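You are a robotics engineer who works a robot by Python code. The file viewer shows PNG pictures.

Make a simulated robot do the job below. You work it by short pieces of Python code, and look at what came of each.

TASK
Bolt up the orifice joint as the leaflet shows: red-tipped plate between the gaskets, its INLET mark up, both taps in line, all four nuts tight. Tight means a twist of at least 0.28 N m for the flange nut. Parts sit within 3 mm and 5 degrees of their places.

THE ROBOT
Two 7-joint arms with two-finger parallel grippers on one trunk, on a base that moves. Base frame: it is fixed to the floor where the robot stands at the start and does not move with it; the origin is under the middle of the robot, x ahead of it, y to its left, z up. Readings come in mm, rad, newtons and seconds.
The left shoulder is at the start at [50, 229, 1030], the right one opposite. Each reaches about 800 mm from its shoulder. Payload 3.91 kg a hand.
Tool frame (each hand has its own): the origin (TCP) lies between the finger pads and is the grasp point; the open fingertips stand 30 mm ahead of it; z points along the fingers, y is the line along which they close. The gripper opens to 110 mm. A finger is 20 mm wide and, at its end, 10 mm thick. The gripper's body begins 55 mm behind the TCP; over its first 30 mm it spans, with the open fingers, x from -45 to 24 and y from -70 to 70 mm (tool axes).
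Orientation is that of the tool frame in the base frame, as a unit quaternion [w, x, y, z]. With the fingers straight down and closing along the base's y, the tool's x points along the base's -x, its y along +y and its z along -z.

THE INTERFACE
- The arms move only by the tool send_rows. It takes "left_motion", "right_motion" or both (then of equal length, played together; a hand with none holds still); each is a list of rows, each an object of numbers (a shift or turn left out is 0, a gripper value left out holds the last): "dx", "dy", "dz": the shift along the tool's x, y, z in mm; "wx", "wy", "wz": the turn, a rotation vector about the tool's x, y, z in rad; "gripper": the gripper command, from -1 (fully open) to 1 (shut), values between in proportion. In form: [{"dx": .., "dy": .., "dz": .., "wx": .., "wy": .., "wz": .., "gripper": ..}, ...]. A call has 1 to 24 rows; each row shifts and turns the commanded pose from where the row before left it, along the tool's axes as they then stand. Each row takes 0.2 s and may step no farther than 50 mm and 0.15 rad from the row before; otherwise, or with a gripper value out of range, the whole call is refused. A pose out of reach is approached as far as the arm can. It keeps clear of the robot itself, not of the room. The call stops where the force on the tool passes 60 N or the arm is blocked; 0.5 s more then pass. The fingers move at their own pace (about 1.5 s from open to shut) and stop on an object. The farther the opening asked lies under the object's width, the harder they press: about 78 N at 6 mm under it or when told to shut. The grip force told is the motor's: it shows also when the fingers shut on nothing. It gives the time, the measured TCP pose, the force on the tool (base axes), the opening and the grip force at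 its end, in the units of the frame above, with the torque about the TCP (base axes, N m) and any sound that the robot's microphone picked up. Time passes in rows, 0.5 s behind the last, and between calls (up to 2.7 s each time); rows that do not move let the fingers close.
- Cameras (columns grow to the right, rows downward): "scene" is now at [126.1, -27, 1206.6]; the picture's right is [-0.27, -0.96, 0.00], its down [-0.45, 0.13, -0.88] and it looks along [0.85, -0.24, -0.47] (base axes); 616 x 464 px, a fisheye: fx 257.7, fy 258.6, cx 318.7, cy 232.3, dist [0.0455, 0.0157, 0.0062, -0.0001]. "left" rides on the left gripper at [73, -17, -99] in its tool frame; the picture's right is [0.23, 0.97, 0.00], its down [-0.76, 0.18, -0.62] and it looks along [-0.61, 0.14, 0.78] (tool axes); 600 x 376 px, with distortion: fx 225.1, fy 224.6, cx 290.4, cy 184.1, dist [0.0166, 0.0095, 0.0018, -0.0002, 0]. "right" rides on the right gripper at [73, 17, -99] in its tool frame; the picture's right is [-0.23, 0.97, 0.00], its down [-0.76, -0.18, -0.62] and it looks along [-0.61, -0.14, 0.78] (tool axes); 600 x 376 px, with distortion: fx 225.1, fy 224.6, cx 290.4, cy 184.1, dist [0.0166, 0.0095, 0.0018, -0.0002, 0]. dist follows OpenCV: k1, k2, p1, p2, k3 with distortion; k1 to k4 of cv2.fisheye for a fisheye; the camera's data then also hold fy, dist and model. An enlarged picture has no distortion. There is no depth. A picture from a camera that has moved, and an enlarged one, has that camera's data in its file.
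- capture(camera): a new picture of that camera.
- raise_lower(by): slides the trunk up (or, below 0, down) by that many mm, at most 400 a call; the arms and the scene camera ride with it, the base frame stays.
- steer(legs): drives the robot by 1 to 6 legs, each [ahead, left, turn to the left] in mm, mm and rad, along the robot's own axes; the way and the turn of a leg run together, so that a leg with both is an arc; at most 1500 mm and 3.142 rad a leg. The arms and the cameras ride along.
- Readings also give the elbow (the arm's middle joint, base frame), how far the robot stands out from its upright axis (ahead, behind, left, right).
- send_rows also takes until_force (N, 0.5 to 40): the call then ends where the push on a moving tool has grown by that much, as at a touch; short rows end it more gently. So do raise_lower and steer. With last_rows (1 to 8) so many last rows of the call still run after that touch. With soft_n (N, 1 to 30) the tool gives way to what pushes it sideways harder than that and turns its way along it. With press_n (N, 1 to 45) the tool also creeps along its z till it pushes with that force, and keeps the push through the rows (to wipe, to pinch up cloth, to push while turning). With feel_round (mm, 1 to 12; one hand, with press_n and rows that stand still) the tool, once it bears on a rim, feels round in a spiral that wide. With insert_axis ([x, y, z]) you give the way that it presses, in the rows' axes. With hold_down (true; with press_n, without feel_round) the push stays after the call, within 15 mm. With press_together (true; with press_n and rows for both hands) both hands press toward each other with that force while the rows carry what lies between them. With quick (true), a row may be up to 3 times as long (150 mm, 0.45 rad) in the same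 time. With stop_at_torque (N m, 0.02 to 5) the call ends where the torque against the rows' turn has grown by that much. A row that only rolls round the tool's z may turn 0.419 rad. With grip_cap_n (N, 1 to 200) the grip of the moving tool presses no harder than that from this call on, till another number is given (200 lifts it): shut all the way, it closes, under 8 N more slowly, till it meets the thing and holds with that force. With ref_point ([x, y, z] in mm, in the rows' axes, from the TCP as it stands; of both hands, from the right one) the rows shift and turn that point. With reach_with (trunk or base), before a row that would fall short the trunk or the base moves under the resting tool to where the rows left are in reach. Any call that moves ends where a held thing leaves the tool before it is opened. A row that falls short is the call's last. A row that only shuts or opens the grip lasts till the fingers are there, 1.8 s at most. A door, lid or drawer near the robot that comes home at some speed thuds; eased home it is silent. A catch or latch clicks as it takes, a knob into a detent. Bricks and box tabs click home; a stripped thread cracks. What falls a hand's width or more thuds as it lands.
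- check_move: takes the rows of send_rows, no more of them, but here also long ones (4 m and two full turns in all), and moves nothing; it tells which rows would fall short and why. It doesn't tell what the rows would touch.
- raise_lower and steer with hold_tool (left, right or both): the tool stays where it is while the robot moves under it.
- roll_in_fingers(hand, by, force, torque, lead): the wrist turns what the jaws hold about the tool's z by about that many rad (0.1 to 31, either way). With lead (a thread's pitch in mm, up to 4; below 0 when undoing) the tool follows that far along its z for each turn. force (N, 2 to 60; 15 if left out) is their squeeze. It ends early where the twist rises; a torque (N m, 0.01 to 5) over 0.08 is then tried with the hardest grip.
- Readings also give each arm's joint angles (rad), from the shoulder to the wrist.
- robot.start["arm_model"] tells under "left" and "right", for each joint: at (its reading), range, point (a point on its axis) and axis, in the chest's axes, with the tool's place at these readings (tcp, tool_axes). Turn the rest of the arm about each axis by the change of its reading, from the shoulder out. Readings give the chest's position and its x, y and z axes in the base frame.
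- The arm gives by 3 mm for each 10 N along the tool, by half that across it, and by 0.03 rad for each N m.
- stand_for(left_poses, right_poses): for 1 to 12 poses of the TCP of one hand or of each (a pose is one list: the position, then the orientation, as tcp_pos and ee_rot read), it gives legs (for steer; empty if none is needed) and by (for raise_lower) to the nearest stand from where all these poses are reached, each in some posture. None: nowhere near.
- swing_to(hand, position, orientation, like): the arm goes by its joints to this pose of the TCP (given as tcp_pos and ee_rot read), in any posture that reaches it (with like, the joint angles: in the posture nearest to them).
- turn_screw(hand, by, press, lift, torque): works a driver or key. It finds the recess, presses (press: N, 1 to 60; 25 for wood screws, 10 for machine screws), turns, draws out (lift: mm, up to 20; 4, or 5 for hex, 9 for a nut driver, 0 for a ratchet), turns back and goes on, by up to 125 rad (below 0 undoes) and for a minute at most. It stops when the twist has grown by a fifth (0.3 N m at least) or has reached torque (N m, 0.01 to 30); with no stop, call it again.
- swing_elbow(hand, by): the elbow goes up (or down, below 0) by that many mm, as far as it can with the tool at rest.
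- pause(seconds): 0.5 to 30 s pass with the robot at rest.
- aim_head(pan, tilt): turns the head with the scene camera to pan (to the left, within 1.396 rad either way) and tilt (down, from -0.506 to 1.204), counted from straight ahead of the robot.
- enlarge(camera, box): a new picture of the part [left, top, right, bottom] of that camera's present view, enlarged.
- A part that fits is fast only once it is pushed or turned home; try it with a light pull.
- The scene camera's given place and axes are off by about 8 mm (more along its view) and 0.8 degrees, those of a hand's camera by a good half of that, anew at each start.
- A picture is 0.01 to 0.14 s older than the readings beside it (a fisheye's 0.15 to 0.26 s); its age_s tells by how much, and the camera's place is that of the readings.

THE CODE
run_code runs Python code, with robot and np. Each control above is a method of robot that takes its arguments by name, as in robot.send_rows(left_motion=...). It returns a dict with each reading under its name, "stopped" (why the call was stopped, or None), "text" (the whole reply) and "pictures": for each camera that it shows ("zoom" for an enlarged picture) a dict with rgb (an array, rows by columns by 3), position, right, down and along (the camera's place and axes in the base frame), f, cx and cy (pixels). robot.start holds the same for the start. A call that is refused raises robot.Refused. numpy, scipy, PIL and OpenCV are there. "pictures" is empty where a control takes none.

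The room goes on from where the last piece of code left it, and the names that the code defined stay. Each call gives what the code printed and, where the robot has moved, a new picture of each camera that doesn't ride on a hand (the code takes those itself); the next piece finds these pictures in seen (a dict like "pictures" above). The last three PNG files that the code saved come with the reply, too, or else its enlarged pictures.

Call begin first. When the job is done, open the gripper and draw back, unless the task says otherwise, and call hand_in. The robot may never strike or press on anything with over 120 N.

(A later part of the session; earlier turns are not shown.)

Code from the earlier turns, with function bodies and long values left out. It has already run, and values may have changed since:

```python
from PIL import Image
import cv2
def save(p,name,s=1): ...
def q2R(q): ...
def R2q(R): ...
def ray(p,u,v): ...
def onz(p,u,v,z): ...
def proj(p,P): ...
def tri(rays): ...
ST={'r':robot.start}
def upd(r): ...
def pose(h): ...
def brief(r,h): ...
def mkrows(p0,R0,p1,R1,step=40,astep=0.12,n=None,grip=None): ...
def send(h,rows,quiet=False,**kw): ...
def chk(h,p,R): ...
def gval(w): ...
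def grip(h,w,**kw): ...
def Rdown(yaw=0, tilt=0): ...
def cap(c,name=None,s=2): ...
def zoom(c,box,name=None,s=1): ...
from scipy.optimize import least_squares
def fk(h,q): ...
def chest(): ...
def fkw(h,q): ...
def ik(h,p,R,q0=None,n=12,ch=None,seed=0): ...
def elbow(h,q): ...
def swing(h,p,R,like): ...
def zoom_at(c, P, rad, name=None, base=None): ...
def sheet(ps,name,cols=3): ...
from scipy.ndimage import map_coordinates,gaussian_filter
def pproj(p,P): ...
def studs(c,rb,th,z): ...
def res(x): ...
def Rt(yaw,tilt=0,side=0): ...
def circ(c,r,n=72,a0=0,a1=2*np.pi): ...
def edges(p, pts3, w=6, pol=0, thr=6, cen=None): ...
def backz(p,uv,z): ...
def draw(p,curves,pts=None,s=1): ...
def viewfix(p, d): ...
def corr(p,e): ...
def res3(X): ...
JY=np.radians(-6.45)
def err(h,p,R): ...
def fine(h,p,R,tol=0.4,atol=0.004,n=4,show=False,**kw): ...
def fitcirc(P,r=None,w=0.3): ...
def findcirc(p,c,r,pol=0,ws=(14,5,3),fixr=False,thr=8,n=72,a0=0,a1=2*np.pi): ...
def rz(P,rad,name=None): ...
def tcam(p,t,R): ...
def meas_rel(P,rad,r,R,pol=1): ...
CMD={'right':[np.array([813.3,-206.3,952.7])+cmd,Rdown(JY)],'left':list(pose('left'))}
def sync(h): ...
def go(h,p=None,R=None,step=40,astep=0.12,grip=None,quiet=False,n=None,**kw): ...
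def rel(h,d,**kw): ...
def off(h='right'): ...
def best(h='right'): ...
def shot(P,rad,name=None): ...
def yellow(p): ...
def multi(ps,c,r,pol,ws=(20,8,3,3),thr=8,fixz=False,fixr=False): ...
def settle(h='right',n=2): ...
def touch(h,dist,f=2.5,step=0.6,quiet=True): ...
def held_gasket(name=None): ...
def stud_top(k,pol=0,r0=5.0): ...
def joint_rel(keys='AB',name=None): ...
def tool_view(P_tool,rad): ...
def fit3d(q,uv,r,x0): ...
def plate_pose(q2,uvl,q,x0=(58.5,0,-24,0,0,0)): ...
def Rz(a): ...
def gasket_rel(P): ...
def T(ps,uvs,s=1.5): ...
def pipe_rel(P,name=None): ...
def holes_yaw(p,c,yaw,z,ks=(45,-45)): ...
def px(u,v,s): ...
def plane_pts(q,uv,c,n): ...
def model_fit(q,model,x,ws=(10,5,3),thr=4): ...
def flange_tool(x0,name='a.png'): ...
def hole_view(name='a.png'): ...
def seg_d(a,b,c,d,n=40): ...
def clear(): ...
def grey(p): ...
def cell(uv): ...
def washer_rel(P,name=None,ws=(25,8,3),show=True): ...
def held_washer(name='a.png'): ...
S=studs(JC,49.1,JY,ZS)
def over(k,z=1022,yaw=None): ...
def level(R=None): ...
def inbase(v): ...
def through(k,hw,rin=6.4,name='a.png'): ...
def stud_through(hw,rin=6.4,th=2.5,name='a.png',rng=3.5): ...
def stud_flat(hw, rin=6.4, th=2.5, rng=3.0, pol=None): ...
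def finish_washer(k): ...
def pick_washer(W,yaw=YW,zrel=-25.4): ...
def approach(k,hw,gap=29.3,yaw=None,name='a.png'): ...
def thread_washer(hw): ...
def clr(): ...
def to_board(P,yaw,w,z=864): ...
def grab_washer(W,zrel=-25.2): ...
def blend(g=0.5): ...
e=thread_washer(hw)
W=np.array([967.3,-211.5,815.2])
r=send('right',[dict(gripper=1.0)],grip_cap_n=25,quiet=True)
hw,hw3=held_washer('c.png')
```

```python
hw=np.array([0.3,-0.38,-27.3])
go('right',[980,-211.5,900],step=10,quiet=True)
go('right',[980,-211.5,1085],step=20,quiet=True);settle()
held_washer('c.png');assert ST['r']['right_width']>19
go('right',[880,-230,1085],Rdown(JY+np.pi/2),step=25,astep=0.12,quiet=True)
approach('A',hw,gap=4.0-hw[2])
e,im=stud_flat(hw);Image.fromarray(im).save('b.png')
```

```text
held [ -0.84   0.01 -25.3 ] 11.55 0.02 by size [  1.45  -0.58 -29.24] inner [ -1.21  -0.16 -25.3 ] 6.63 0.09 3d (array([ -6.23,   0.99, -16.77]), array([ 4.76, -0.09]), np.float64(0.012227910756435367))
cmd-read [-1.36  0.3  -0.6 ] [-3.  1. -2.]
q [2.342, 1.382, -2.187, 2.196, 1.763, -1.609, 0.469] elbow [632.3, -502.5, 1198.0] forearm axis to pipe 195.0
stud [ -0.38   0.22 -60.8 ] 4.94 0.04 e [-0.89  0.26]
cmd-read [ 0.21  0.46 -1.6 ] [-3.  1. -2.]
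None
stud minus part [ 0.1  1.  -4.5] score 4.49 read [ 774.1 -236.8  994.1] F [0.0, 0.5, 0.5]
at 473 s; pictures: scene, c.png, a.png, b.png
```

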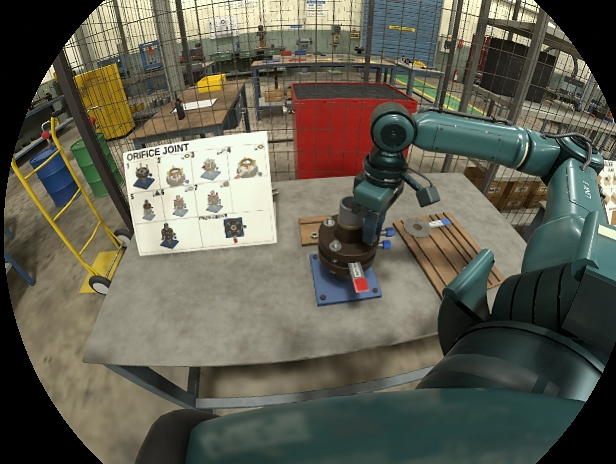

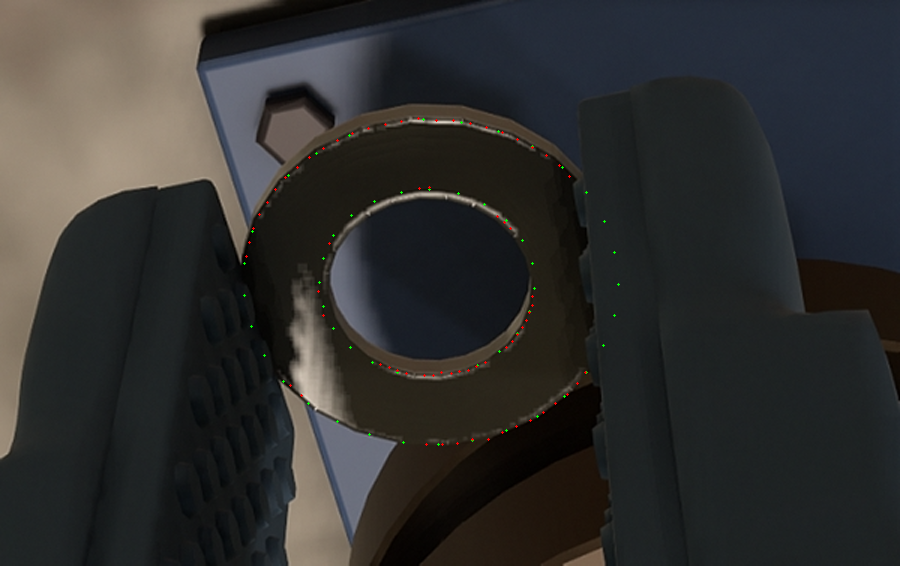

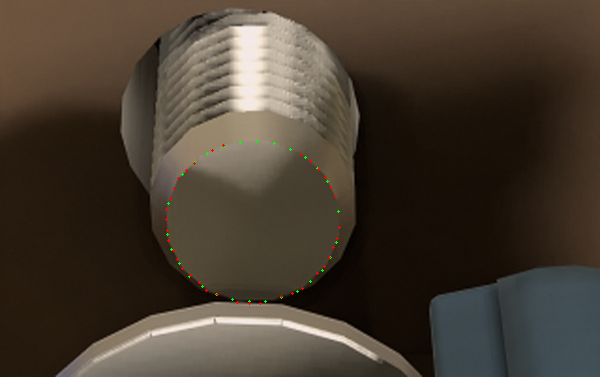

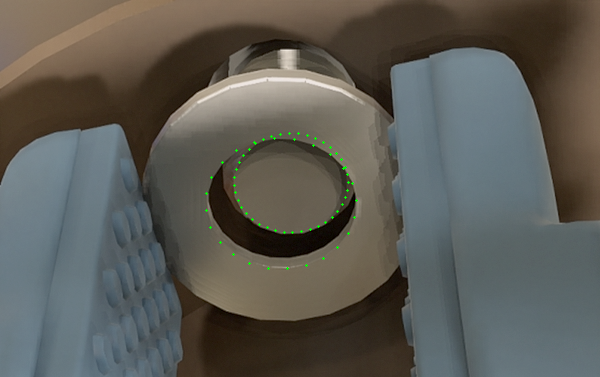

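```python
e=thread_washer(hw)
if e[2]>1.5: finish_washer('A')
zoom('scene',[305,195,395,275],'c.png')
```

```text
stud minus part [ 0.1  0.9 -4.5] score 4.52 read [ 774.1 -236.8  994.1] F [0.0, 0.5, 0.5]
stud minus part [ 0.8  -0.4  -4.35] score 4.7 read [ 774.1 -235.3  994.2] F [-0.2, -0.4, -0.9]
stud minus part [ 0.1   0.9  -3.25] score 4.79 read [ 774.3 -236.8  992.4] F [0.5, 0.6, -0.4]
stud minus part [-0.4 -0.2 -2.9] score 4.7 read [ 775.7 -236.1  992.1] F [0.2, -0.1, 0.4]
NO touch read [ 774.4 -235.9  986.7] cmd [ 774.81 -235.64  985.3 ] F [-0.4, 0.4, -0.6] 
stud minus part [ 0.4 -0.3  2.8] score 3.33 read [ 774.4 -235.9  986.7] F [-0.4, 0.4, -0.6]
touch read [ 772.9 -236.9  977.8] cmd [ 774.81 -235.64  977.8 ] F [0.8, 0.4, 0.6] stopped in row 14 (right hand): the forc
at 485 s; pictures: scene, b.png, a.png, c.png
```

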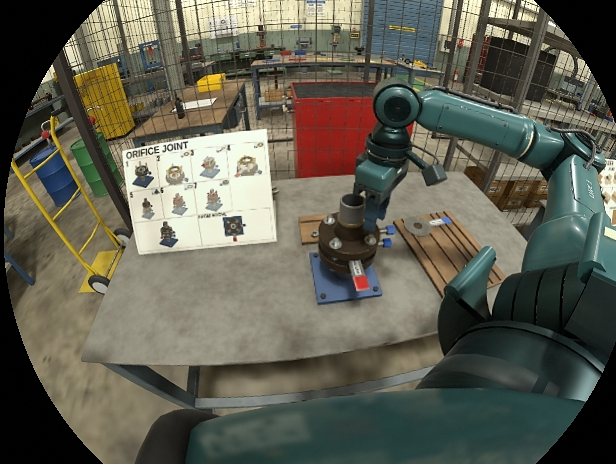

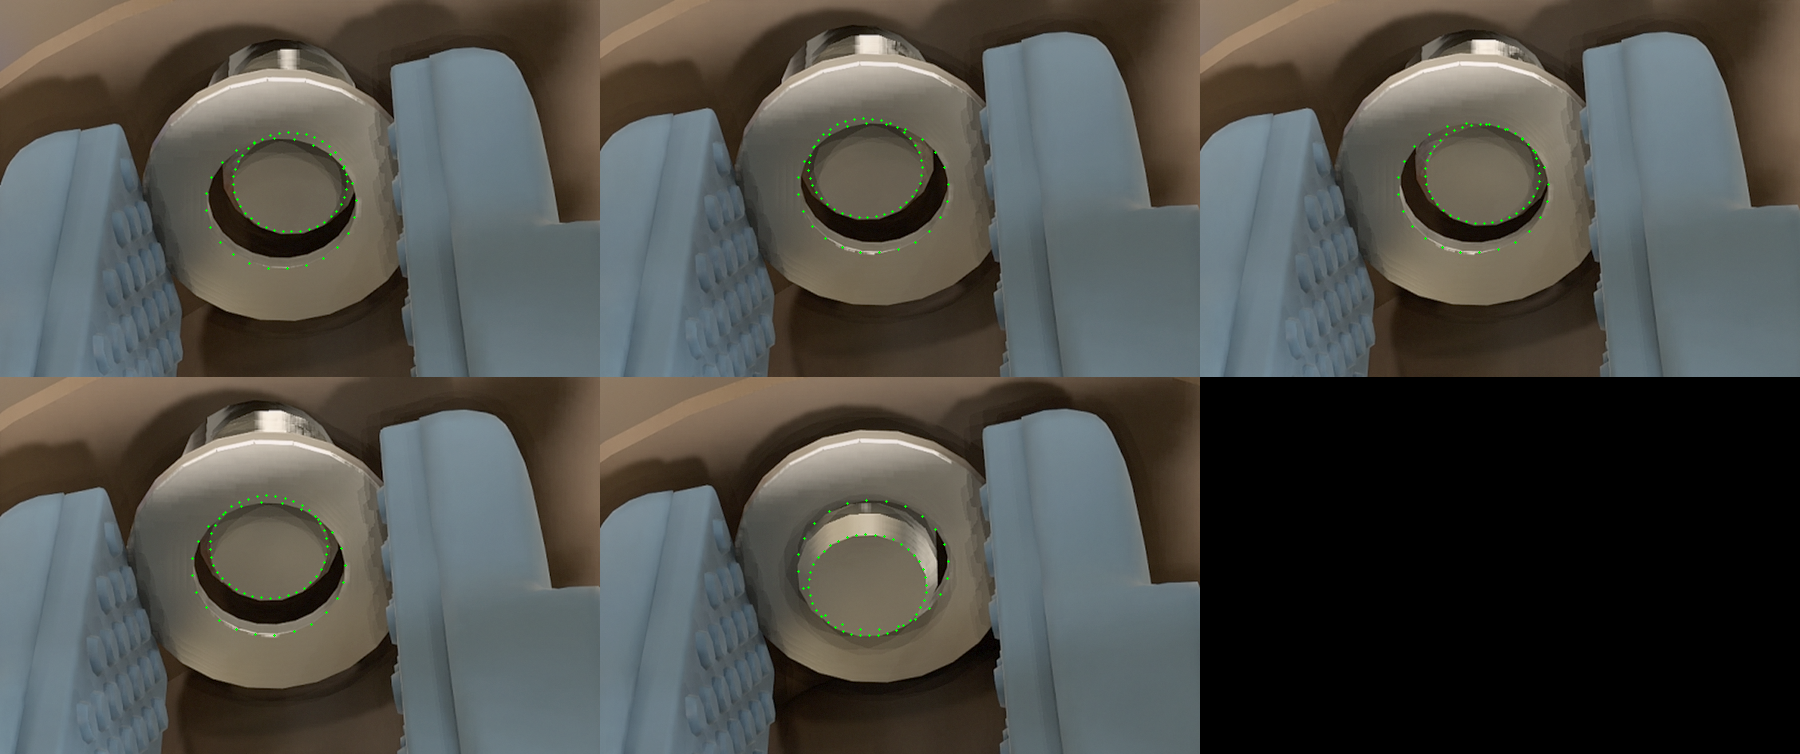

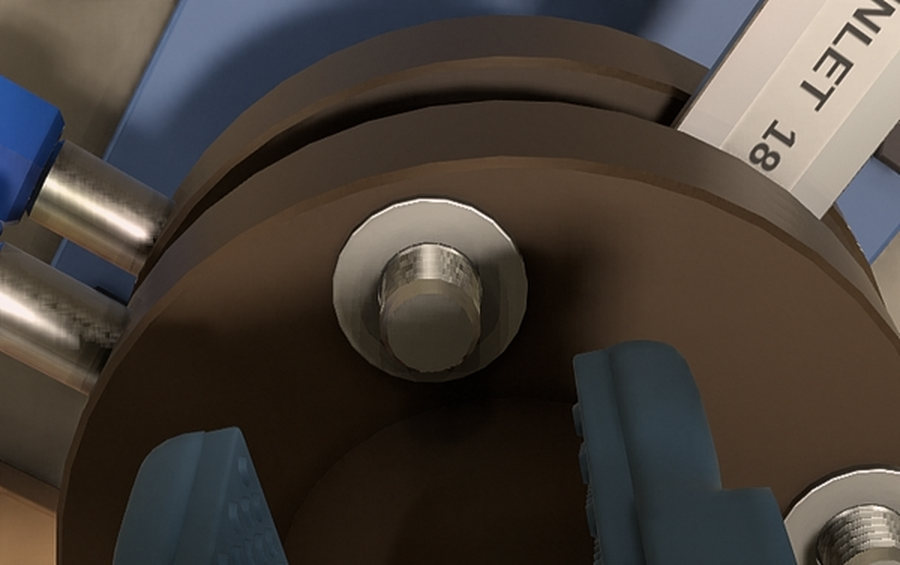

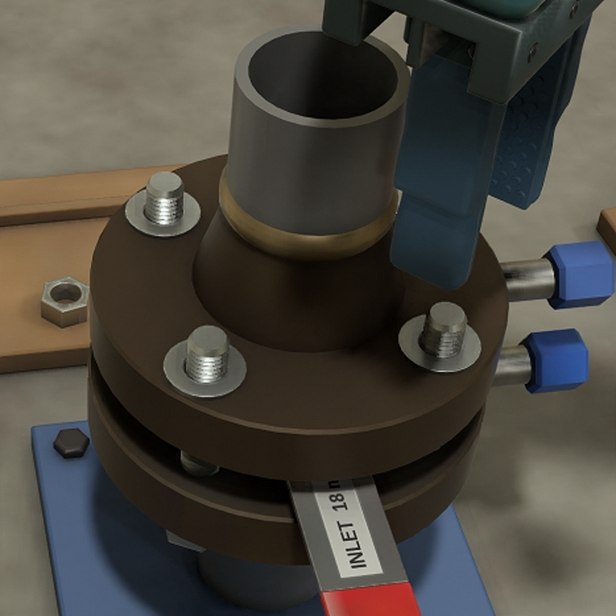

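```python
def hexpts(c,af,ang,n=8,frac=0.75):
    # ang: direction of a flat's normal
    P=[];Nn=[]
    for k in range(6):
        a=ang+k*np.pi/3;nv=np.array([np.cos(a),np.sin(a),0]);tv=np.array([-nv[1],nv[0],0])
        for s in np.linspace(-frac,frac,n): P.append(np.array(c)+nv*af/2+tv*s*af/2*np.tan(np.pi/6));Nn.append(nv)
    return np.array(P),np.array(Nn)
def hexfit(p,c,ang,af=18.2,rng=3,arng=0.3,skip=None):
    a=gaussian_filter(np.log(p['rgb'].astype(float)+10),(1.5,1.5,0))
    G=[np.gradient(a[...,i]) for i in (0,2)]
    def score(x,af):
        P,Nn=hexpts([x[0],x[1],c[2]],af,x[2],n=7);q=pproj(p,P)
        T_=np.stack([-Nn[:,1],Nn[:,0],Nn[:,2]],1);t=pproj(p,P+T_)-q;t/=np.linalg.norm(t,axis=1)[:,None];n=np.stack([t[:,1],-t[:,0]],1)
        s=0
        for gy,gx in G:
            g=map_coordinates(gx,[q[:,1],q[:,0]],order=1)*n[:,0]+map_coordinates(gy,[q[:,1],q[:,0]],order=1)*n[:,1]
            s=s+np.minimum(np.abs(g),0.08)
        return s.mean()
    bs=(-1,None)
    for dx in np.arange(-rng,rng+.01,.33):
        for dy in np.arange(-rng,rng+.01,.33):
            for da in np.arange(-arng,arng+.001,.075):
                x=np.array([c[0]+dx,c[1]+dy,ang+da]);s=score(x,af)
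                if s>bs[0]:bs=(s,x)
    from scipy.optimize import minimize
    x0=np.r_[bs[1][:2],bs[1][2]*10,af]
    o=minimize(lambda y:-score([y[0],y[1],y[2]/10],y[3]),x0,method='Nelder-Mead',options=dict(initial_simplex=np.vstack([x0,x0+np.eye(4)*0.25]),xatol=0.01,fatol=1e-5))
    y=o.x;return np.array([y[0],y[1],c[2]]),y[2]/10,y[3],-o.fun
def nut_rel(P,ang,name='a.png',**kw):
    p=shot(P,17);c,a,af,s=hexfit(p,P,ang,**kw)
    p2=dict(p);p2['rgb']=(255*(p['rgb']/255.)**0.75).astype(np.uint8)
    im=draw(p2,[hexpts(c,af,a,8,1.0)[0]],s=1.5)
    if name:Image.fromarray(im).save(name)
    d=c-p['tcp'][0];print('nut',c,'rel',d,'flat normal',round(np.degrees(a),1),'af',round(af,2),'score',round(s,3));return d,a,af,c
N1=np.array([945.3,-299.5,823.3]);ang=np.radians(75)
go('right',[790,-240,1085],step=30,quiet=True)
go('right',[880,-260,1090],Rdown(JY+np.pi/2),step=35,astep=0.14,quiet=True)
to_board(N1,ang+np.pi/2,30,z=866);level()
d,a,af,c=nut_rel(N1,ang)
```

```text
q [1.794, 1.093, -1.953, 1.29, 1.717, -1.426, -2.34] elbow [711.8, -433.2, 1179.6] forearm axis to pipe 202.0
elbow None
cmd-read [ 0.4  0.  -0.7] [ 4. -1.  3.]
q [2.091, 0.984, -2.442, 1.288, 1.972, -1.262, -2.393] elbow [714.0, -418.8, 1226.3] forearm axis to pipe 208.0
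q [1.887, 1.021, -2.288, 1.276, 1.871, -1.204, -2.37] elbow [717.9, -419.5, 1190.8] forearm axis to pipe 181.0
cmd-read [ 1.  -0.4  0.9] [ 4. -1.  3.]
q [1.707, 1.122, -2.101, 1.405, 1.703, -1.183, -2.267] elbow [704.9, -439.9, 1167.2] forearm axis to pipe 156.0
nut [ 946.93 -301.55  823.3 ] rel [  2.13  -2.3  -42.3 ] flat normal 75.5 af 18.1 score 0.135
at 499 s; pictures: scene, a.png
```

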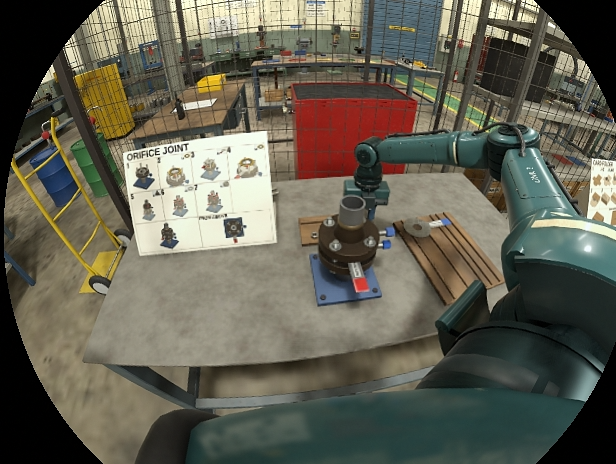

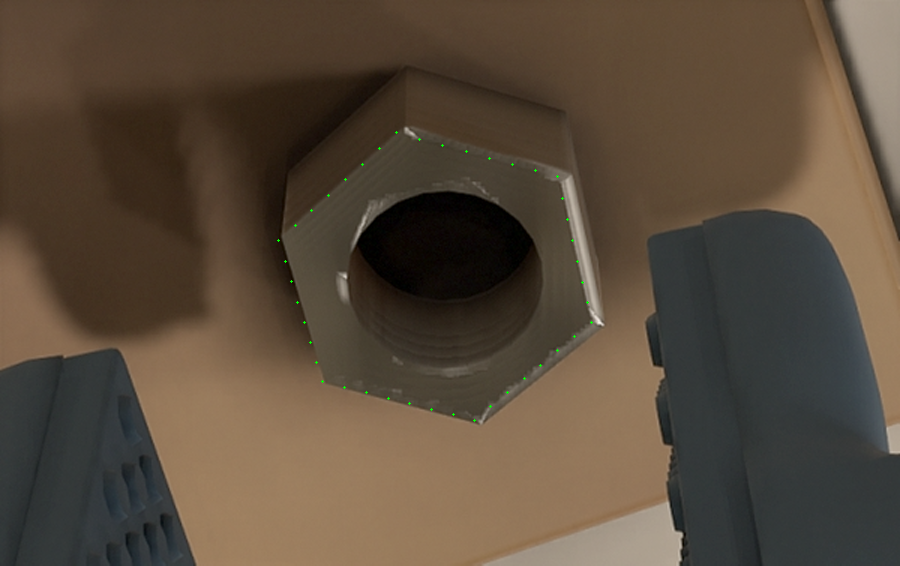

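```python
OFF=3.0
def grab_nut(P,ang):
    P=np.array(P,float)
    d,a,af,c=nut_rel(P,ang);P=c
    assert abs(af-18.3)<0.9
    R=Rz(a+np.pi/2-np.arctan2(-pose('right')[1][1,0],-pose('right')[1][0,0]))@CMD['right'][1]
    e=d+OFF*R[:,0]
    go('right',CMD['right'][0]+[e[0],e[1],0],R,quiet=True);settle()
    d,a,af,c=nut_rel(P,a,rng=2,arng=0.08);e=d+OFF*R[:,0]
    assert np.hypot(*e[:2])<2.5
    r=rel('right',[0.7*e[0],0.7*e[1],d[2]+24],step=2,until_force=3,quiet=True);assert not r['stopped']
    r=touch('right',10,f=2.5,step=0.5)
    rel('right',[0,0,1.6],quiet=True);settle()
    d,a,af,c=nut_rel(P,a,rng=2,arng=0.08);e=d+OFF*R[:,0];print(e)
    if np.hypot(*e[:2])>1.3: rel('right',[0.6*e[0],0.6*e[1],0],quiet=True);settle()
    r=send('right',[dict(gripper=1.0)],grip_cap_n=40,quiet=True);settle(n=3);brief(ST['r'],'right')
    rel('right',[0,0,25],step=4,quiet=True);settle()
def held_nut(name='c.png',z=-20.0):
    q=tool_view([-3,0,22],17);c,a,af,s=hexfit(q,np.array([3,-0.4,z]),np.pi/2,rng=2,arng=0.08)
    c2,r2,m2,uv=findcirc(q,c,6.2,0,ws=(10,5,3),thr=3)
    p2=dict(q);p2['rgb']=(255*(q['rgb']/255.)**0.75).astype(np.uint8)
    Image.fromarray(draw(p2,[hexpts(c,af,a,8,1.0)[0],circ(c2,r2,24)],uv,s=1.5)).save(name)
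    print('held nut',c,round(np.degrees(a),1),round(af,2),'bore',c2,round(r2,2),round(m2,2));return c,c2,q
grab_nut(c,a)
hn,hb,qn=held_nut()
```

```text
nut [ 946.92 -301.54  823.3 ] rel [  2.12  -2.29 -42.3 ] flat normal 75.2 af 18.1 score 0.132
nut [ 947.66 -301.43  823.3 ] rel [ -2.9    1.45 -42.5 ] flat normal 74.5 af 18.22 score 0.12
touch read [ 950.1 -302.3  842.1] cmd [ 950.33 -302.06  842.1 ] F [0.2, 0.7, -0.1] stopped in row 14 (right hand): the forc
nut [ 946.83 -301.5   823.3 ] rel [ -3.48   0.82 -20.  ] flat normal 74.5 af 18.21 score 0.097
[ -0.58   0.06 -20.  ]
right p [ 950.4 -302.6  842.9] x [0.967, -0.256, -0.0] z [0.0, 0.002, -1.0] F [0.4, -0.4, -0.6] T [-0.02, 0.0, 0.0] w 18.0 gf 36.5 stop: None t 508.5
held nut [  4.18  -0.37 -20.  ] 89.9 18.37 bore [  4.32  -0.27 -20.  ] 6.32 0.02
at 511 s; pictures: scene, a.png, c.png
```

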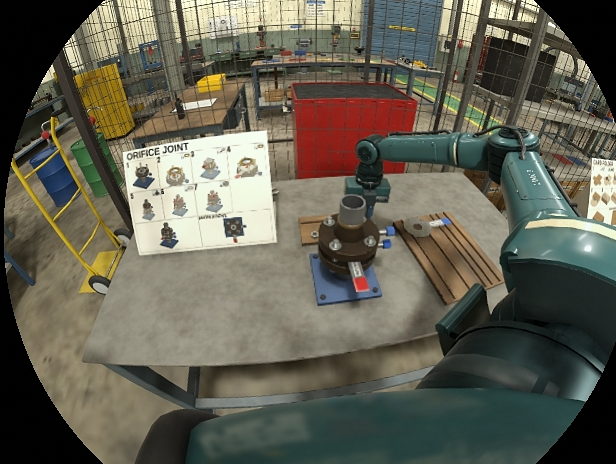

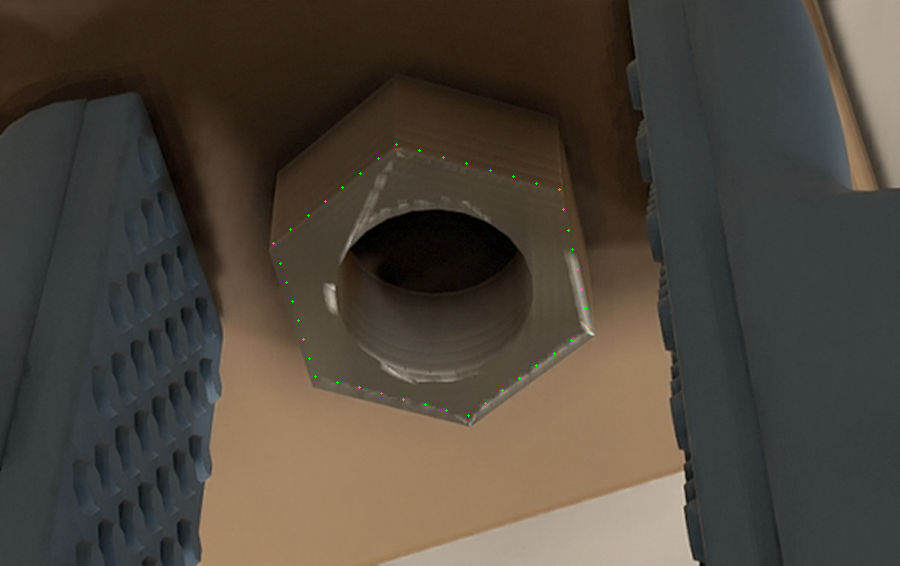

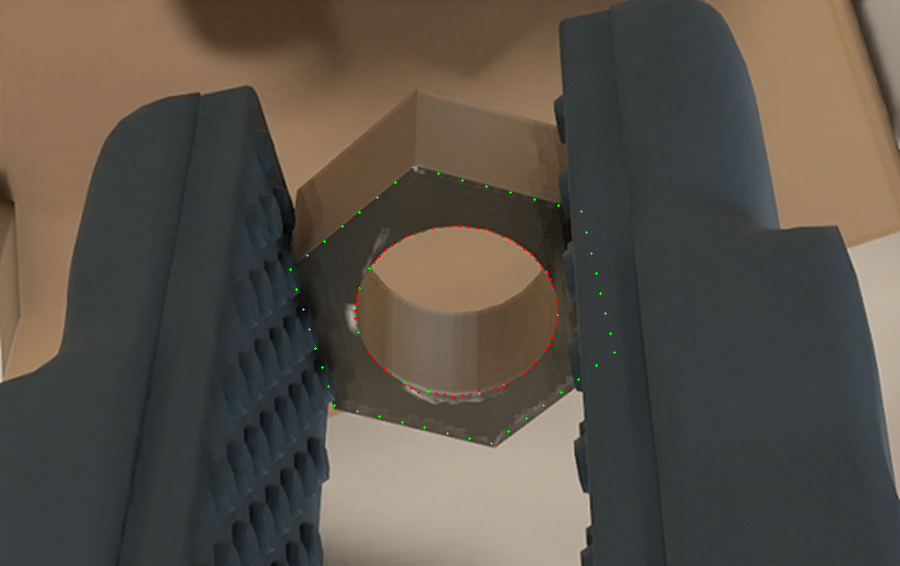

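```python
top=backz(qn,px(416,166,1.5),-20.5)[0]
for z in (-29,-30,-31,-32): print(z,backz(qn,px(417,91,1.5),z)[0]-top)
for z in (-29.5,-30.5,-31.5):
    P=backz(qn,np.array([px(u,v,1.5) for u,v in [(380,286),(410,305),(450,313),(490,306),(525,287)]]),z)
    o=least_squares(lambda x:np.hypot(P[:,0]-x[0],P[:,1]-x[1])-6.33,[4,0]);print(z,o.x)
hn=backz(qn,pproj(qn,hb),-20.5)[0];print(hn)
```

```text
-29 [-0.45  0.04 -8.5 ]
-30 [ 0.07 -0.11 -9.5 ]
-31 [  0.59  -0.25 -10.5 ]
-32 [  1.12  -0.4  -11.5 ]
-29.5 [ 4.31 -0.54]
-30.5 [ 4.96 -0.7 ]
-31.5 [ 5.62 -0.86]
[  4.64  -0.35 -20.5 ]
at 511 s; pictures: none, as the robot has not moved
```

```python
TANG=dict(A=JY+np.pi/4,B=JY-np.pi/4,D=JY+3*np.pi/4,C=JY+5*np.pi/4)
NH=9.8
def over_nut(k,hn,yaw):
    t=CMD['right'][0]
    if t[2]<1075:
        go('right',[max(t[0],975),t[1],905],step=15,quiet=True)
        go('right',[max(t[0],975),t[1],1085],step=30,quiet=True)
    R=Rdown(yaw);P=S[k]-R@np.diag([-1.,1,-1])@hn
    if abs(yaw-np.pi)>1.5: go('right',[880,-220,1088],Rdown(JY+np.pi/2),step=30,astep=0.14,quiet=True)
    go('right',[P[0],P[1],1085],R,step=30,astep=0.14,quiet=True)
    go('right',[P[0],P[1],1032],step=15,quiet=True,until_force=6);settle(n=3);blend(0.3);level();off();clear()
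    for i in range(3):
        d,r_,m,im=stud_top(k);e=d-inbase(hn);print('stud',d,round(r_,2),round(m,2),'e',e[:2])
        Image.fromarray(im).save('a.png')
        assert abs(r_-4.96)<0.15 and m<0.1
        if np.hypot(*e[:2])<1.2:break
        rel('right',[0.8*e[0],0.8*e[1],0],quiet=True);settle()
    r=rel('right',[0.6*e[0],0.6*e[1],d[2]-hn[2]+NH+2.0],step=5,until_force=4,quiet=True);settle(n=3);off();print(r['stopped'])
over_nut('D',hn,TANG['D']+np.radians(30))
e,im=stud_flat(hn,rin=6.33,th=NH);Image.fromarray(cv2.resize(im,None,fx=1.5,fy=1.5)).save('b.png')
```

```text
cmd-read [ 0.48  1.45 -0.45] [8. 2. 2.]
q [2.035, 1.295, -1.881, 1.904, 1.731, -1.662, -1.801] elbow [662.4, -483.7, 1189.6] forearm axis to pipe 206.0
stud [ -4.04   4.56 -70.88] 4.97 0.02 e [0.12 2.62]
stud [ -4.22   2.34 -70.97] 4.94 0.03 e [-0.06  0.39]
cmd-read [0.25 1.18 0.48] [8. 2. 2.]
None
stud minus part [ -0.2   -0.2  -11.22] score 2.45 read [ 847.6 -245.8  993. ] F [-0.1, -0.2, -0.1]
at 523 s; pictures: scene, a.png, b.png
```

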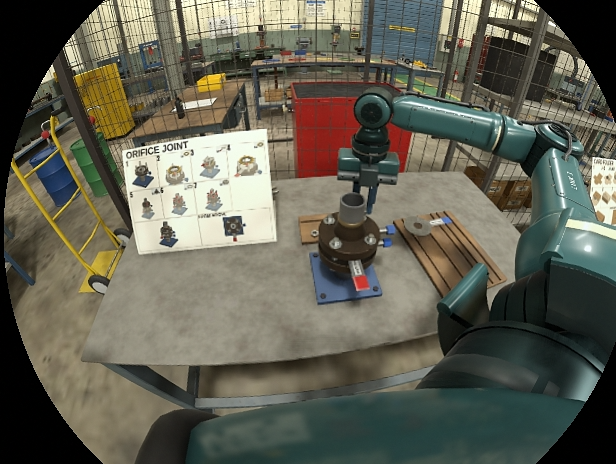

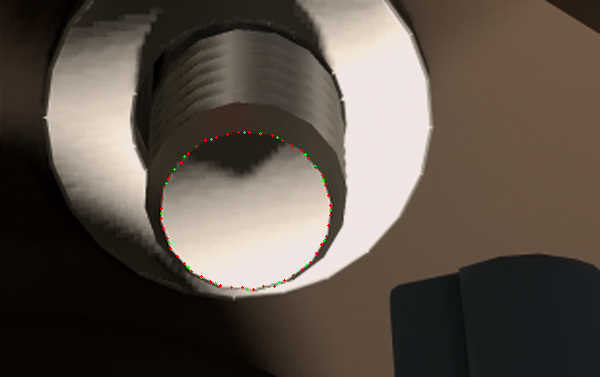

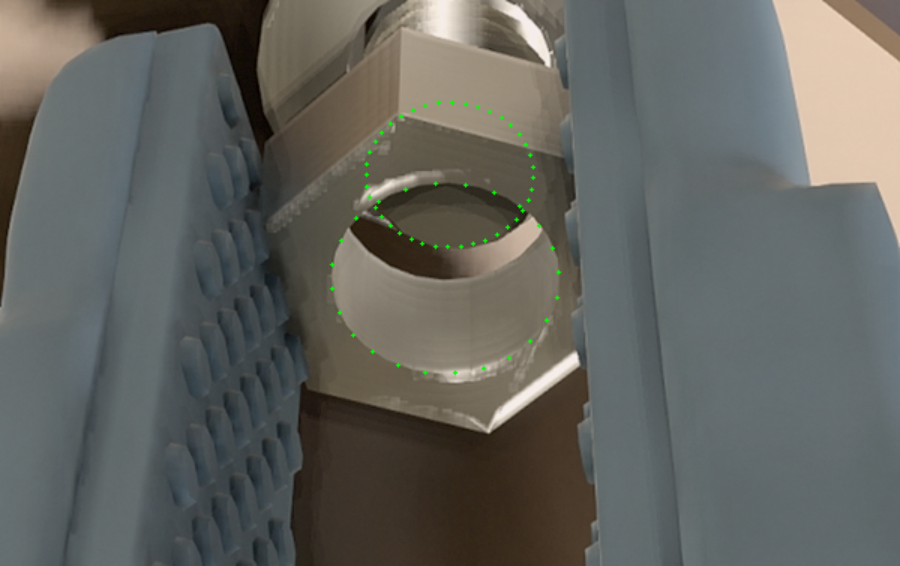

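```python
print(pose('right')[1][:,2]*1000)
r=touch('right',6,f=3,step=0.4);print(r['text'])
e,im=stud_flat(hn,rin=6.33,th=NH);Image.fromarray(cv2.resize(im,None,fx=1.5,fy=1.5)).save('b.png')
```

```text
[   1.22   -4.31 -999.99]
NO touch read [ 848.9 -245.6  989.5] cmd [ 847.84 -244.6   987.48] F [0.2, -0.7, -0.6] 
clock: 525.9
left_tcp_pos: [513.9, 425.8, 1256.9]
left_ee_rot: [0.003, -0.182, 0.983, 0.001]
left_wrist_force: [0.8, -0.2, 0.2]
left_wrist_torque: [0.01, 0.01, 0.01]
left_width: 109.8
left_finger_force: 0.0
left_joint angles: [2.962, 1.065, -2.351, 1.686, -0.948, 2.009, -2.634]
left_elbow: [246.5, 446.7, 1308.0]
right_tcp_pos: [848.9, -245.6, 989.5]
right_ee_rot: [0.002, 0.982, -0.187, 0.001]
right_wrist_force: [0.2, -0.7, -0.6]
right_wrist_torque: [-0.01, -0.02, -0.01]
right_width: 18.0
right_finger_force: 36.2
right_joint angles: [1.939, 1.302, -1.909, 1.925, 1.665, -1.557, -1.791]
right_elbow: [665.0, -483.1, 1181.7]
right joints allow a turn about the tool's z of: [4.712, -1.222]
trunk travel left (down, up): [-370.0, 133.0]
robot x, y, heading: [335.0, -45.3, 0.368]
stands out: [469.0, 295.0, 563.0, 588.0]
chest position: [337.4, -47.6, 1150.3]
chest axes: [[0.9329, 0.3603, 0.0], [-0.3603, 0.9329, 0.0001], [0.0001, -0.0001, 1.0]]
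head pan, tilt: [-0.618, 0.75]
stops so far: 1
stud minus part [-0.5   0.2  -6.47] score 3.05 read [ 848.9 -245.6  989.5] F [0.2, -0.7, -0.6]
at 526 s; pictures: scene, b.png
```

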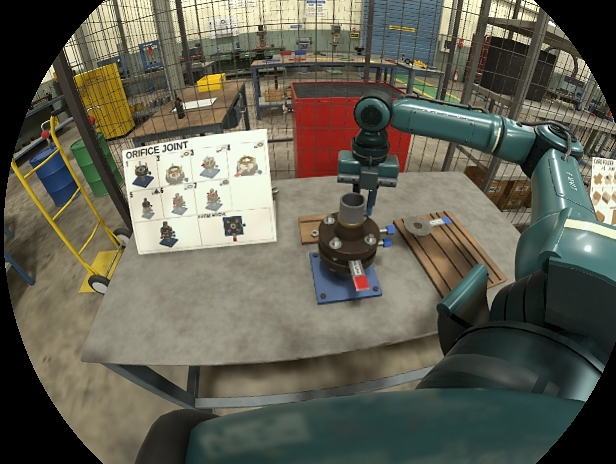

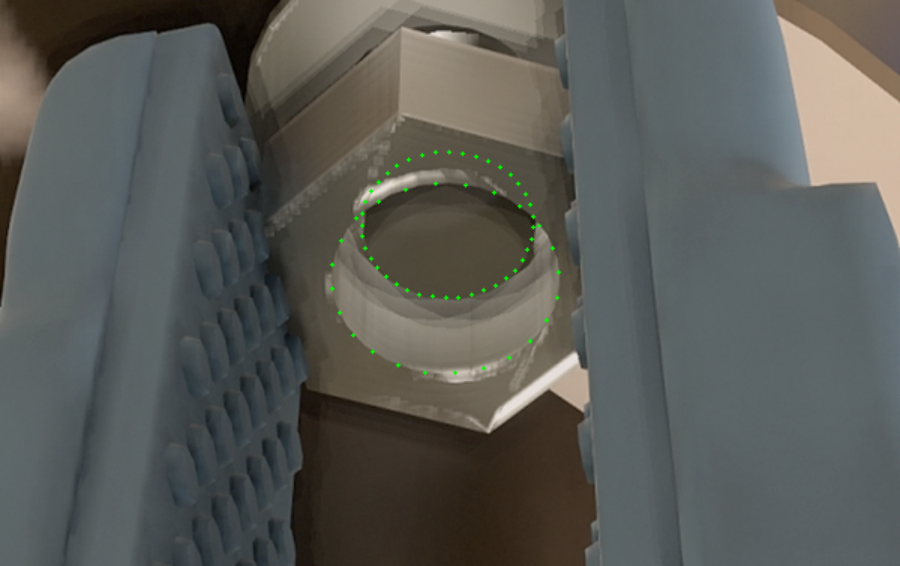

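```python
r=touch('right',6,f=3,step=0.4);print([l for l in r['text'].split('\n') if 'sound' in l or 'stop' in l or 'heard' in l])
r=settle(n=3);print(r['right_mean force'],r['right_wrist_torque'])
e,im=stud_flat(hn,rin=6.33,th=NH);Image.fromarray(cv2.resize(im,None,fx=1.5,fy=1.5)).save('b.png')
```

```text
touch read [ 848.1 -246.   987.4] cmd [ 847.84 -244.6   987.41] F [-0.3, -4.1, 1.3] stopped in row 4 (right hand): the force
['stops so far: 1', "stopped in row 4 (right hand): the force on the tool changed by as much as was asked; the commanded pose now lies on the row's line, as far along as the tool got"]
[-0.11, -3.01, 0.84] [-0.06, 0.0, 0.0]
stud minus part [-0.5   0.3  -5.39] score 3.06 read [ 848.1 -246.   987.4] F [0.0, -2.5, 1.1]
at 528 s; pictures: scene, b.png
```

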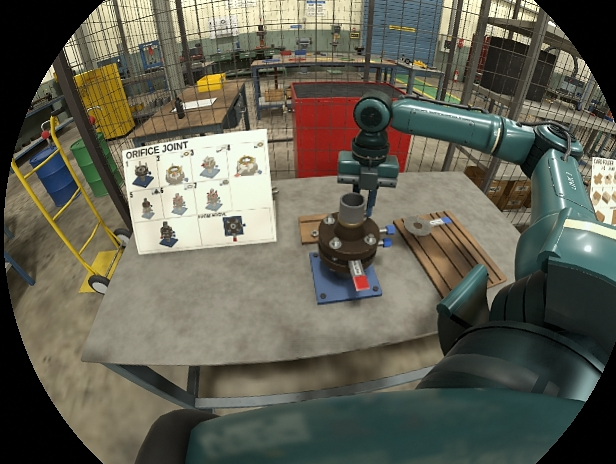

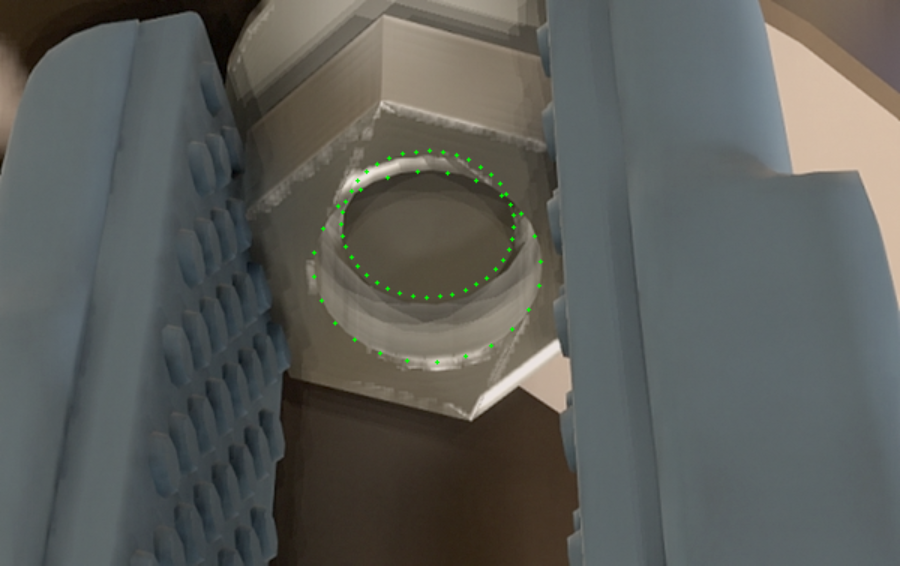

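```python
def state(tag=''):
    r=settle(n=3);F=np.array(r['right_mean force']);print(tag,'F',F,'T',r['right_wrist_torque'],'read',pose('right')[0],'cmd',CMD['right'][0],'w',r['right_width']);return F
rel('right',[0,-0.6,0],quiet=True);state()
for i in range(5):
    rel('right',[0,0,-0.6],quiet=True);F=state()
    if F[2]>3.5:break
e,im=stud_flat(hn,rin=6.33,th=NH);Image.fromarray(cv2.resize(im,None,fx=1.5,fy=1.5)).save('b.png')
```

```text
F [-0.6  -3.27  0.66] T [-0.02, 0.01, 0.03] read [ 848.1 -246.   987.4] cmd [ 847.84 -245.2   987.41] w 18.0
 F [-0.45 -3.26  0.65] T [-0.03, 0.0, 0.02] read [ 848.1 -246.   987.4] cmd [ 847.84 -245.2   986.81] w 18.0
 F [ 0.26 -0.89  2.01] T [-0.03, 0.02, -0.04] read [ 848.1 -246.1  987.4] cmd [ 847.84 -245.2   986.21] w 18.0
 F [ 0.13 -0.71  2.59] T [-0.05, 0.04, -0.01] read [ 848.1 -246.1  987.4] cmd [ 847.84 -245.2   985.61] w 18.0
 F [-0.17 -1.49  4.16] T [-0.04, 0.07, 0.02] read [ 848.1 -246.1  987.4] cmd [ 847.84 -245.2   985.01] w 18.0
stud minus part [-0.2   0.2  -4.19] score 3.7 read [ 848.1 -246.1  987.4] F [0.5, -2.0, 4.3]
at 533 s; pictures: scene, b.png
```

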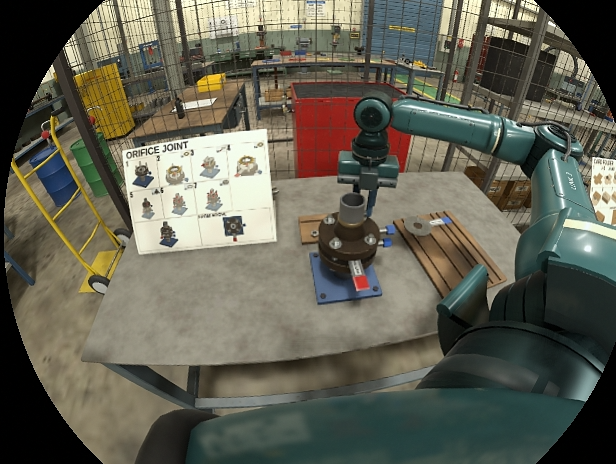

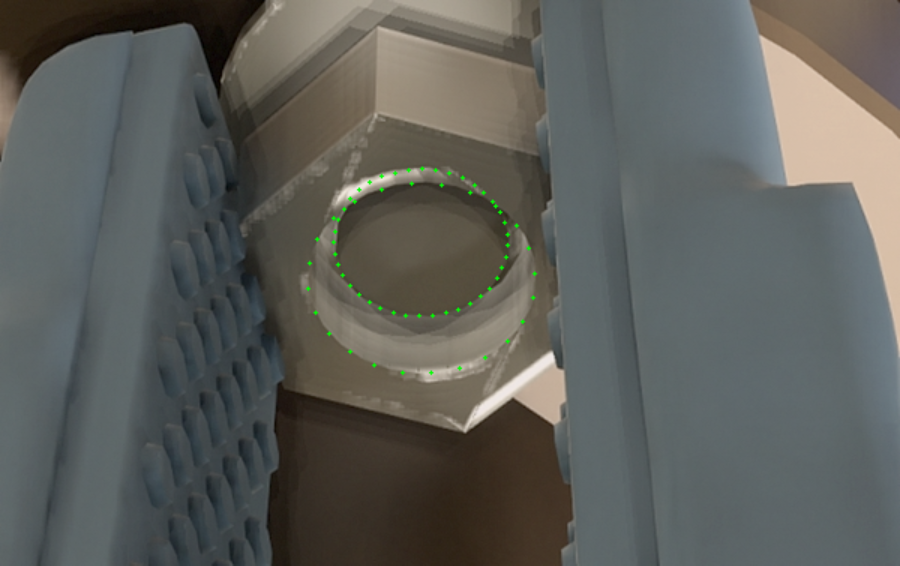

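```python
def yaw_of(R): return np.arctan2(-R[1,0],-R[0,0])
def arc_rows(axis,dyaw,dz=0,astep=0.149,grip=None):
    p0,R0=CMD['right'];n=int(np.ceil(abs(dyaw)/astep-1e-6));rows=[];p,R=p0,R0;ax=np.r_[axis[:2],p0[2]]
    for i in range(1,n+1):
        Q=Rz(dyaw*i/n);p1=ax+Q@(p0-ax)+[0,0,dz*i/n]
        R1=R0@Rz(-dyaw*i/n)
        rows+=mkrows(p,R,p1,R1,n=1,grip=grip);p,R=p1,R1
    return rows,p,R
def arc(axis,dyaw,dz=0,astep=0.149,pre=(),post=(),**kw):
    rows,p,R=arc_rows(axis,dyaw,dz,astep)
    r=send('right',list(pre)+rows+list(post),quiet=True,**kw)
    if r['stopped'] or 'out of reach' in r['text']:
        print('ARC STOP:',r['stopped'],[l for l in r['text'].split('\n') if 'out of reach' in l]);sync('right')
    else: CMD['right']=[p,R]
    ex=[l for l in r['text'].split('\n') if any(w in l.lower() for w in('sound','heard','click','crack','thud'))]
    if ex:print(ex)
    return r
AX=(CMD['right'][0]+CMD['right'][1]@np.diag([-1.,1,-1])@hn)[:2];print(AX,S['D'])
r=arc(AX,-np.radians(60),-0.29,astep=0.1,stop_at_torque=0.2);state('turned')
e,im=stud_flat(hn,rin=6.33,th=NH);Image.fromarray(cv2.resize(im,None,fx=1.5,fy=1.5)).save('b.png')
for i in range(4):
    rel('right',[0,0,1.0],quiet=True);F=state('pull')
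    if F[2]<-2.5:break
```

```text
[ 843.63 -243.1 ] [ 843.84 -244.3   961.5 ]
turned F [ 3.51 -2.11  4.11] T [-0.08, -0.17, 0.02] read [ 844.8 -248.7  986.7] cmd [ 843.92 -247.8   984.72] w 18.0
stud minus part [ 0.   0.2 -3.7] score 3.2 read [ 844.8 -248.7  986.7] F [3.1, -1.3, 4.6]
pull F [ 2.27 -1.47  2.46] T [-0.02, -0.19, -0.01] read [ 844.8 -248.8  986.7] cmd [ 843.92 -247.8   985.72] w 18.0
pull F [ 2.45 -1.3   0.52] T [-0.02, -0.19, 0.0] read [ 844.8 -248.8  986.7] cmd [ 843.92 -247.8   986.72] w 18.0
pull F [ 4.76 -0.96 -1.93] T [-0.03, -0.2, -0.02] read [ 844.8 -248.8  986.7] cmd [ 843.92 -247.8   987.72] w 18.0
pull F [ 4.54 -2.83 -3.55] T [-0.03, -0.22, 0.02] read [ 844.8 -248.8  986.8] cmd [ 843.92 -247.8   988.72] w 18.0
at 540 s; pictures: scene, b.png
```

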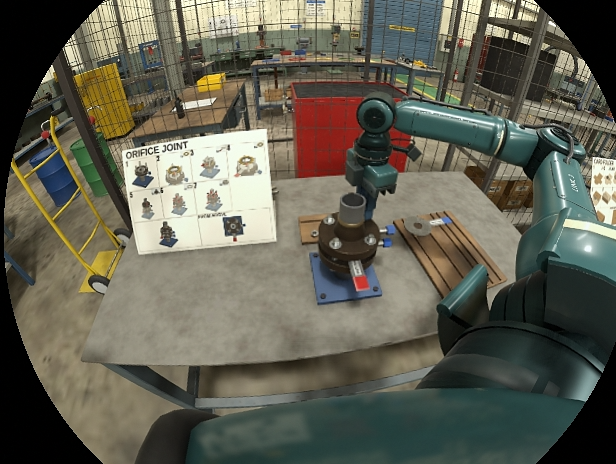

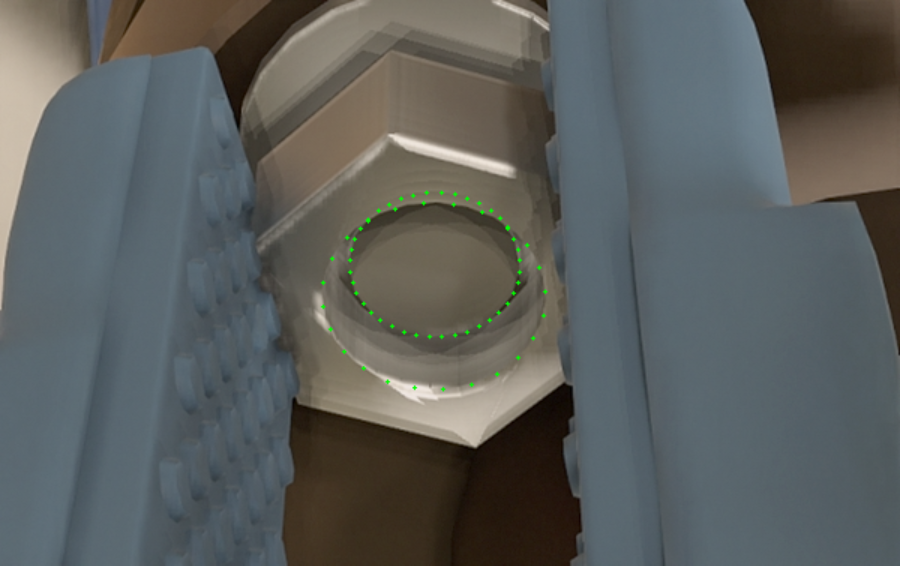

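```python
rel('right',[0.6,-0.3,-1.9],quiet=True);state()
AX=(CMD['right'][0]+CMD['right'][1]@np.diag([-1.,1,-1])@hn)[:2];print(AX)
OPEN=gval(26.5)
r=send('right',[dict(gripper=OPEN)],quiet=True);print(r['right_width'])
p1=shot(S['D']+[0,0,2],20)
r=arc(AX,np.radians(60),0,until_force=6);state('back')
p2=shot(S['D']+[0,0,2],20)
sheet([p1,p2],'a.png',2)
```

```text
F [ 2.62 -0.96  0.5 ] T [-0.03, -0.12, 0.04] read [ 844.9 -248.8  986.7] cmd [ 844.52 -248.1   986.82] w 18.0
[ 844.16 -243.39]
27.0
back F [-0.38 -0.06 -0.04] T [-0.03, 0.07, -0.01] read [ 848.7 -244.7  985.6] cmd [ 848.42 -245.43  986.82] w 27.0
at 545 s; pictures: scene, a.png
```

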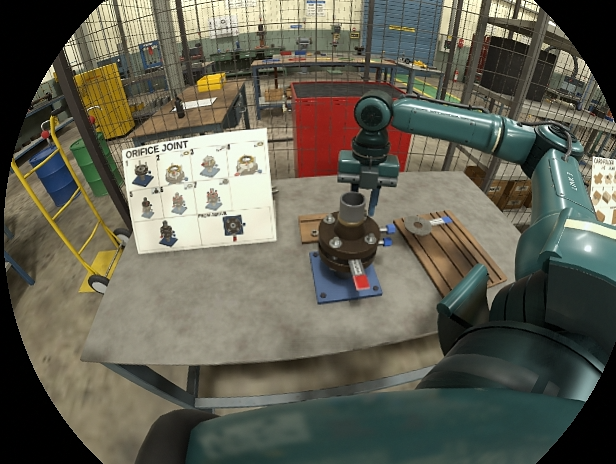

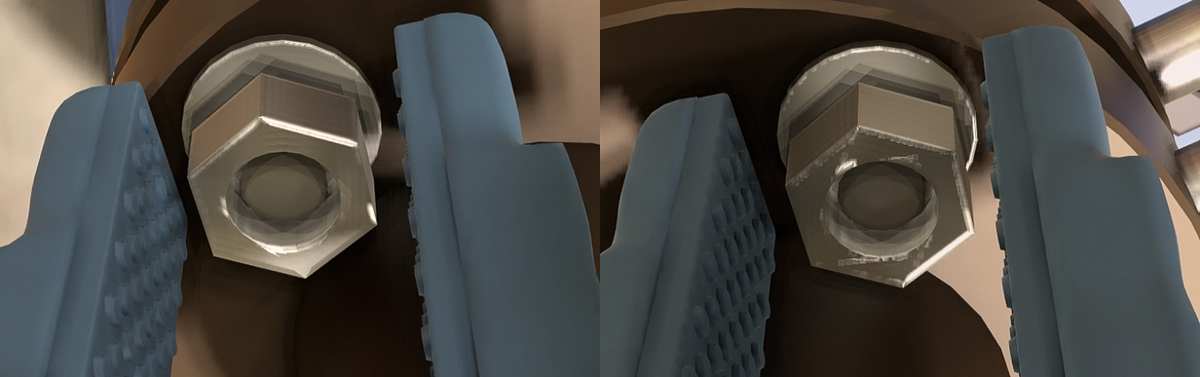

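```python
ZMIN=982.6
NSTROKE={}
def stroke(k,deg=60,tq=0.15,cap_n=30,back=True):
    global AX
    r=send('right',[dict(gripper=1.0)],grip_cap_n=cap_n,quiet=True)
    w0=r['right_width'];F0=np.array(r['right_wrist_force'])
    dz=-1.75/6 if CMD['right'][0][2]>ZMIN else 0
    r=arc(AX,-np.radians(deg),dz,stop_at_torque=tq)
    F=np.array(r['right_wrist_force']);NSTROKE[k]=NSTROKE.get(k,0)+1
    print(k,NSTROKE[k],'w',w0,r['right_width'],'F0',F0,'F',F,'T',r['right_wrist_torque'],'z',r['right_tcp_pos'][2],round(CMD['right'][0][2],1),'yaw',round(np.degrees(yaw_of(pose('right')[1])),1))
    if r['stopped']: return True
    if back:
        send('right',[dict(gripper=OPEN)],quiet=True)
        sh=np.clip((F0+F)[:2]/2*0.08,-0.5,0.5);sh[np.abs((F0+F)[:2]/2)<1.5]=0
        AX=AX+sh;p0,R0=CMD['right'];pre=mkrows(p0,R0,p0+np.r_[sh,0],R0,n=1);CMD['right']=[p0+np.r_[sh,0],R0]
        r=arc(AX,np.radians(deg),0,pre=pre)
        assert not r['stopped']
    return False
NSTROKE['D']=1
for i in range(6):
    if stroke('D'):break
p3=shot(S['D']+[0,0,2],20);sheet([p2,p3],'a.png',2)
```

```text
D 2 w 18.3 18.3 F0 [ 0.  -0.4 -0.2] F [-1.1 -1.4 -0.3] T [-0.07, -0.03, -0.03] z 985.9 986.5 yaw 98.2
D 3 w 18.3 18.3 F0 [-1.7 -4.3  0.4] F [ 2.6 -2.1 -1.8] T [-0.03, -0.1, -0.01] z 986.6 986.2 yaw 98.4
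D 4 w 18.4 18.4 F0 [ 0.4 -1.3 -0.4] F [ 2.  -4.8  0.7] T [-0.02, -0.03, -0.01] z 986.5 985.9 yaw 98.4
D 5 w 18.4 18.3 F0 [-0.4  0.6  2.4] F [ 1.6 -0.8  1.1] T [0.01, 0.0, 0.01] z 987.0 985.6 yaw 98.5
D 6 w 18.0 18.0 F0 [-0.7 -0.9 -0.5] F [ 1.8 -1.3 -0.1] T [0.01, 0.05, 0.03] z 985.9 985.4 yaw 98.4
D 7 w 18.3 18.2 F0 [-1.1 -0.8  0.4] F [ 1.6 -4.1 -0.4] T [-0.04, -0.01, -0.02] z 987.4 985.1 yaw 98.2
at 580 s; pictures: scene, a.png
```

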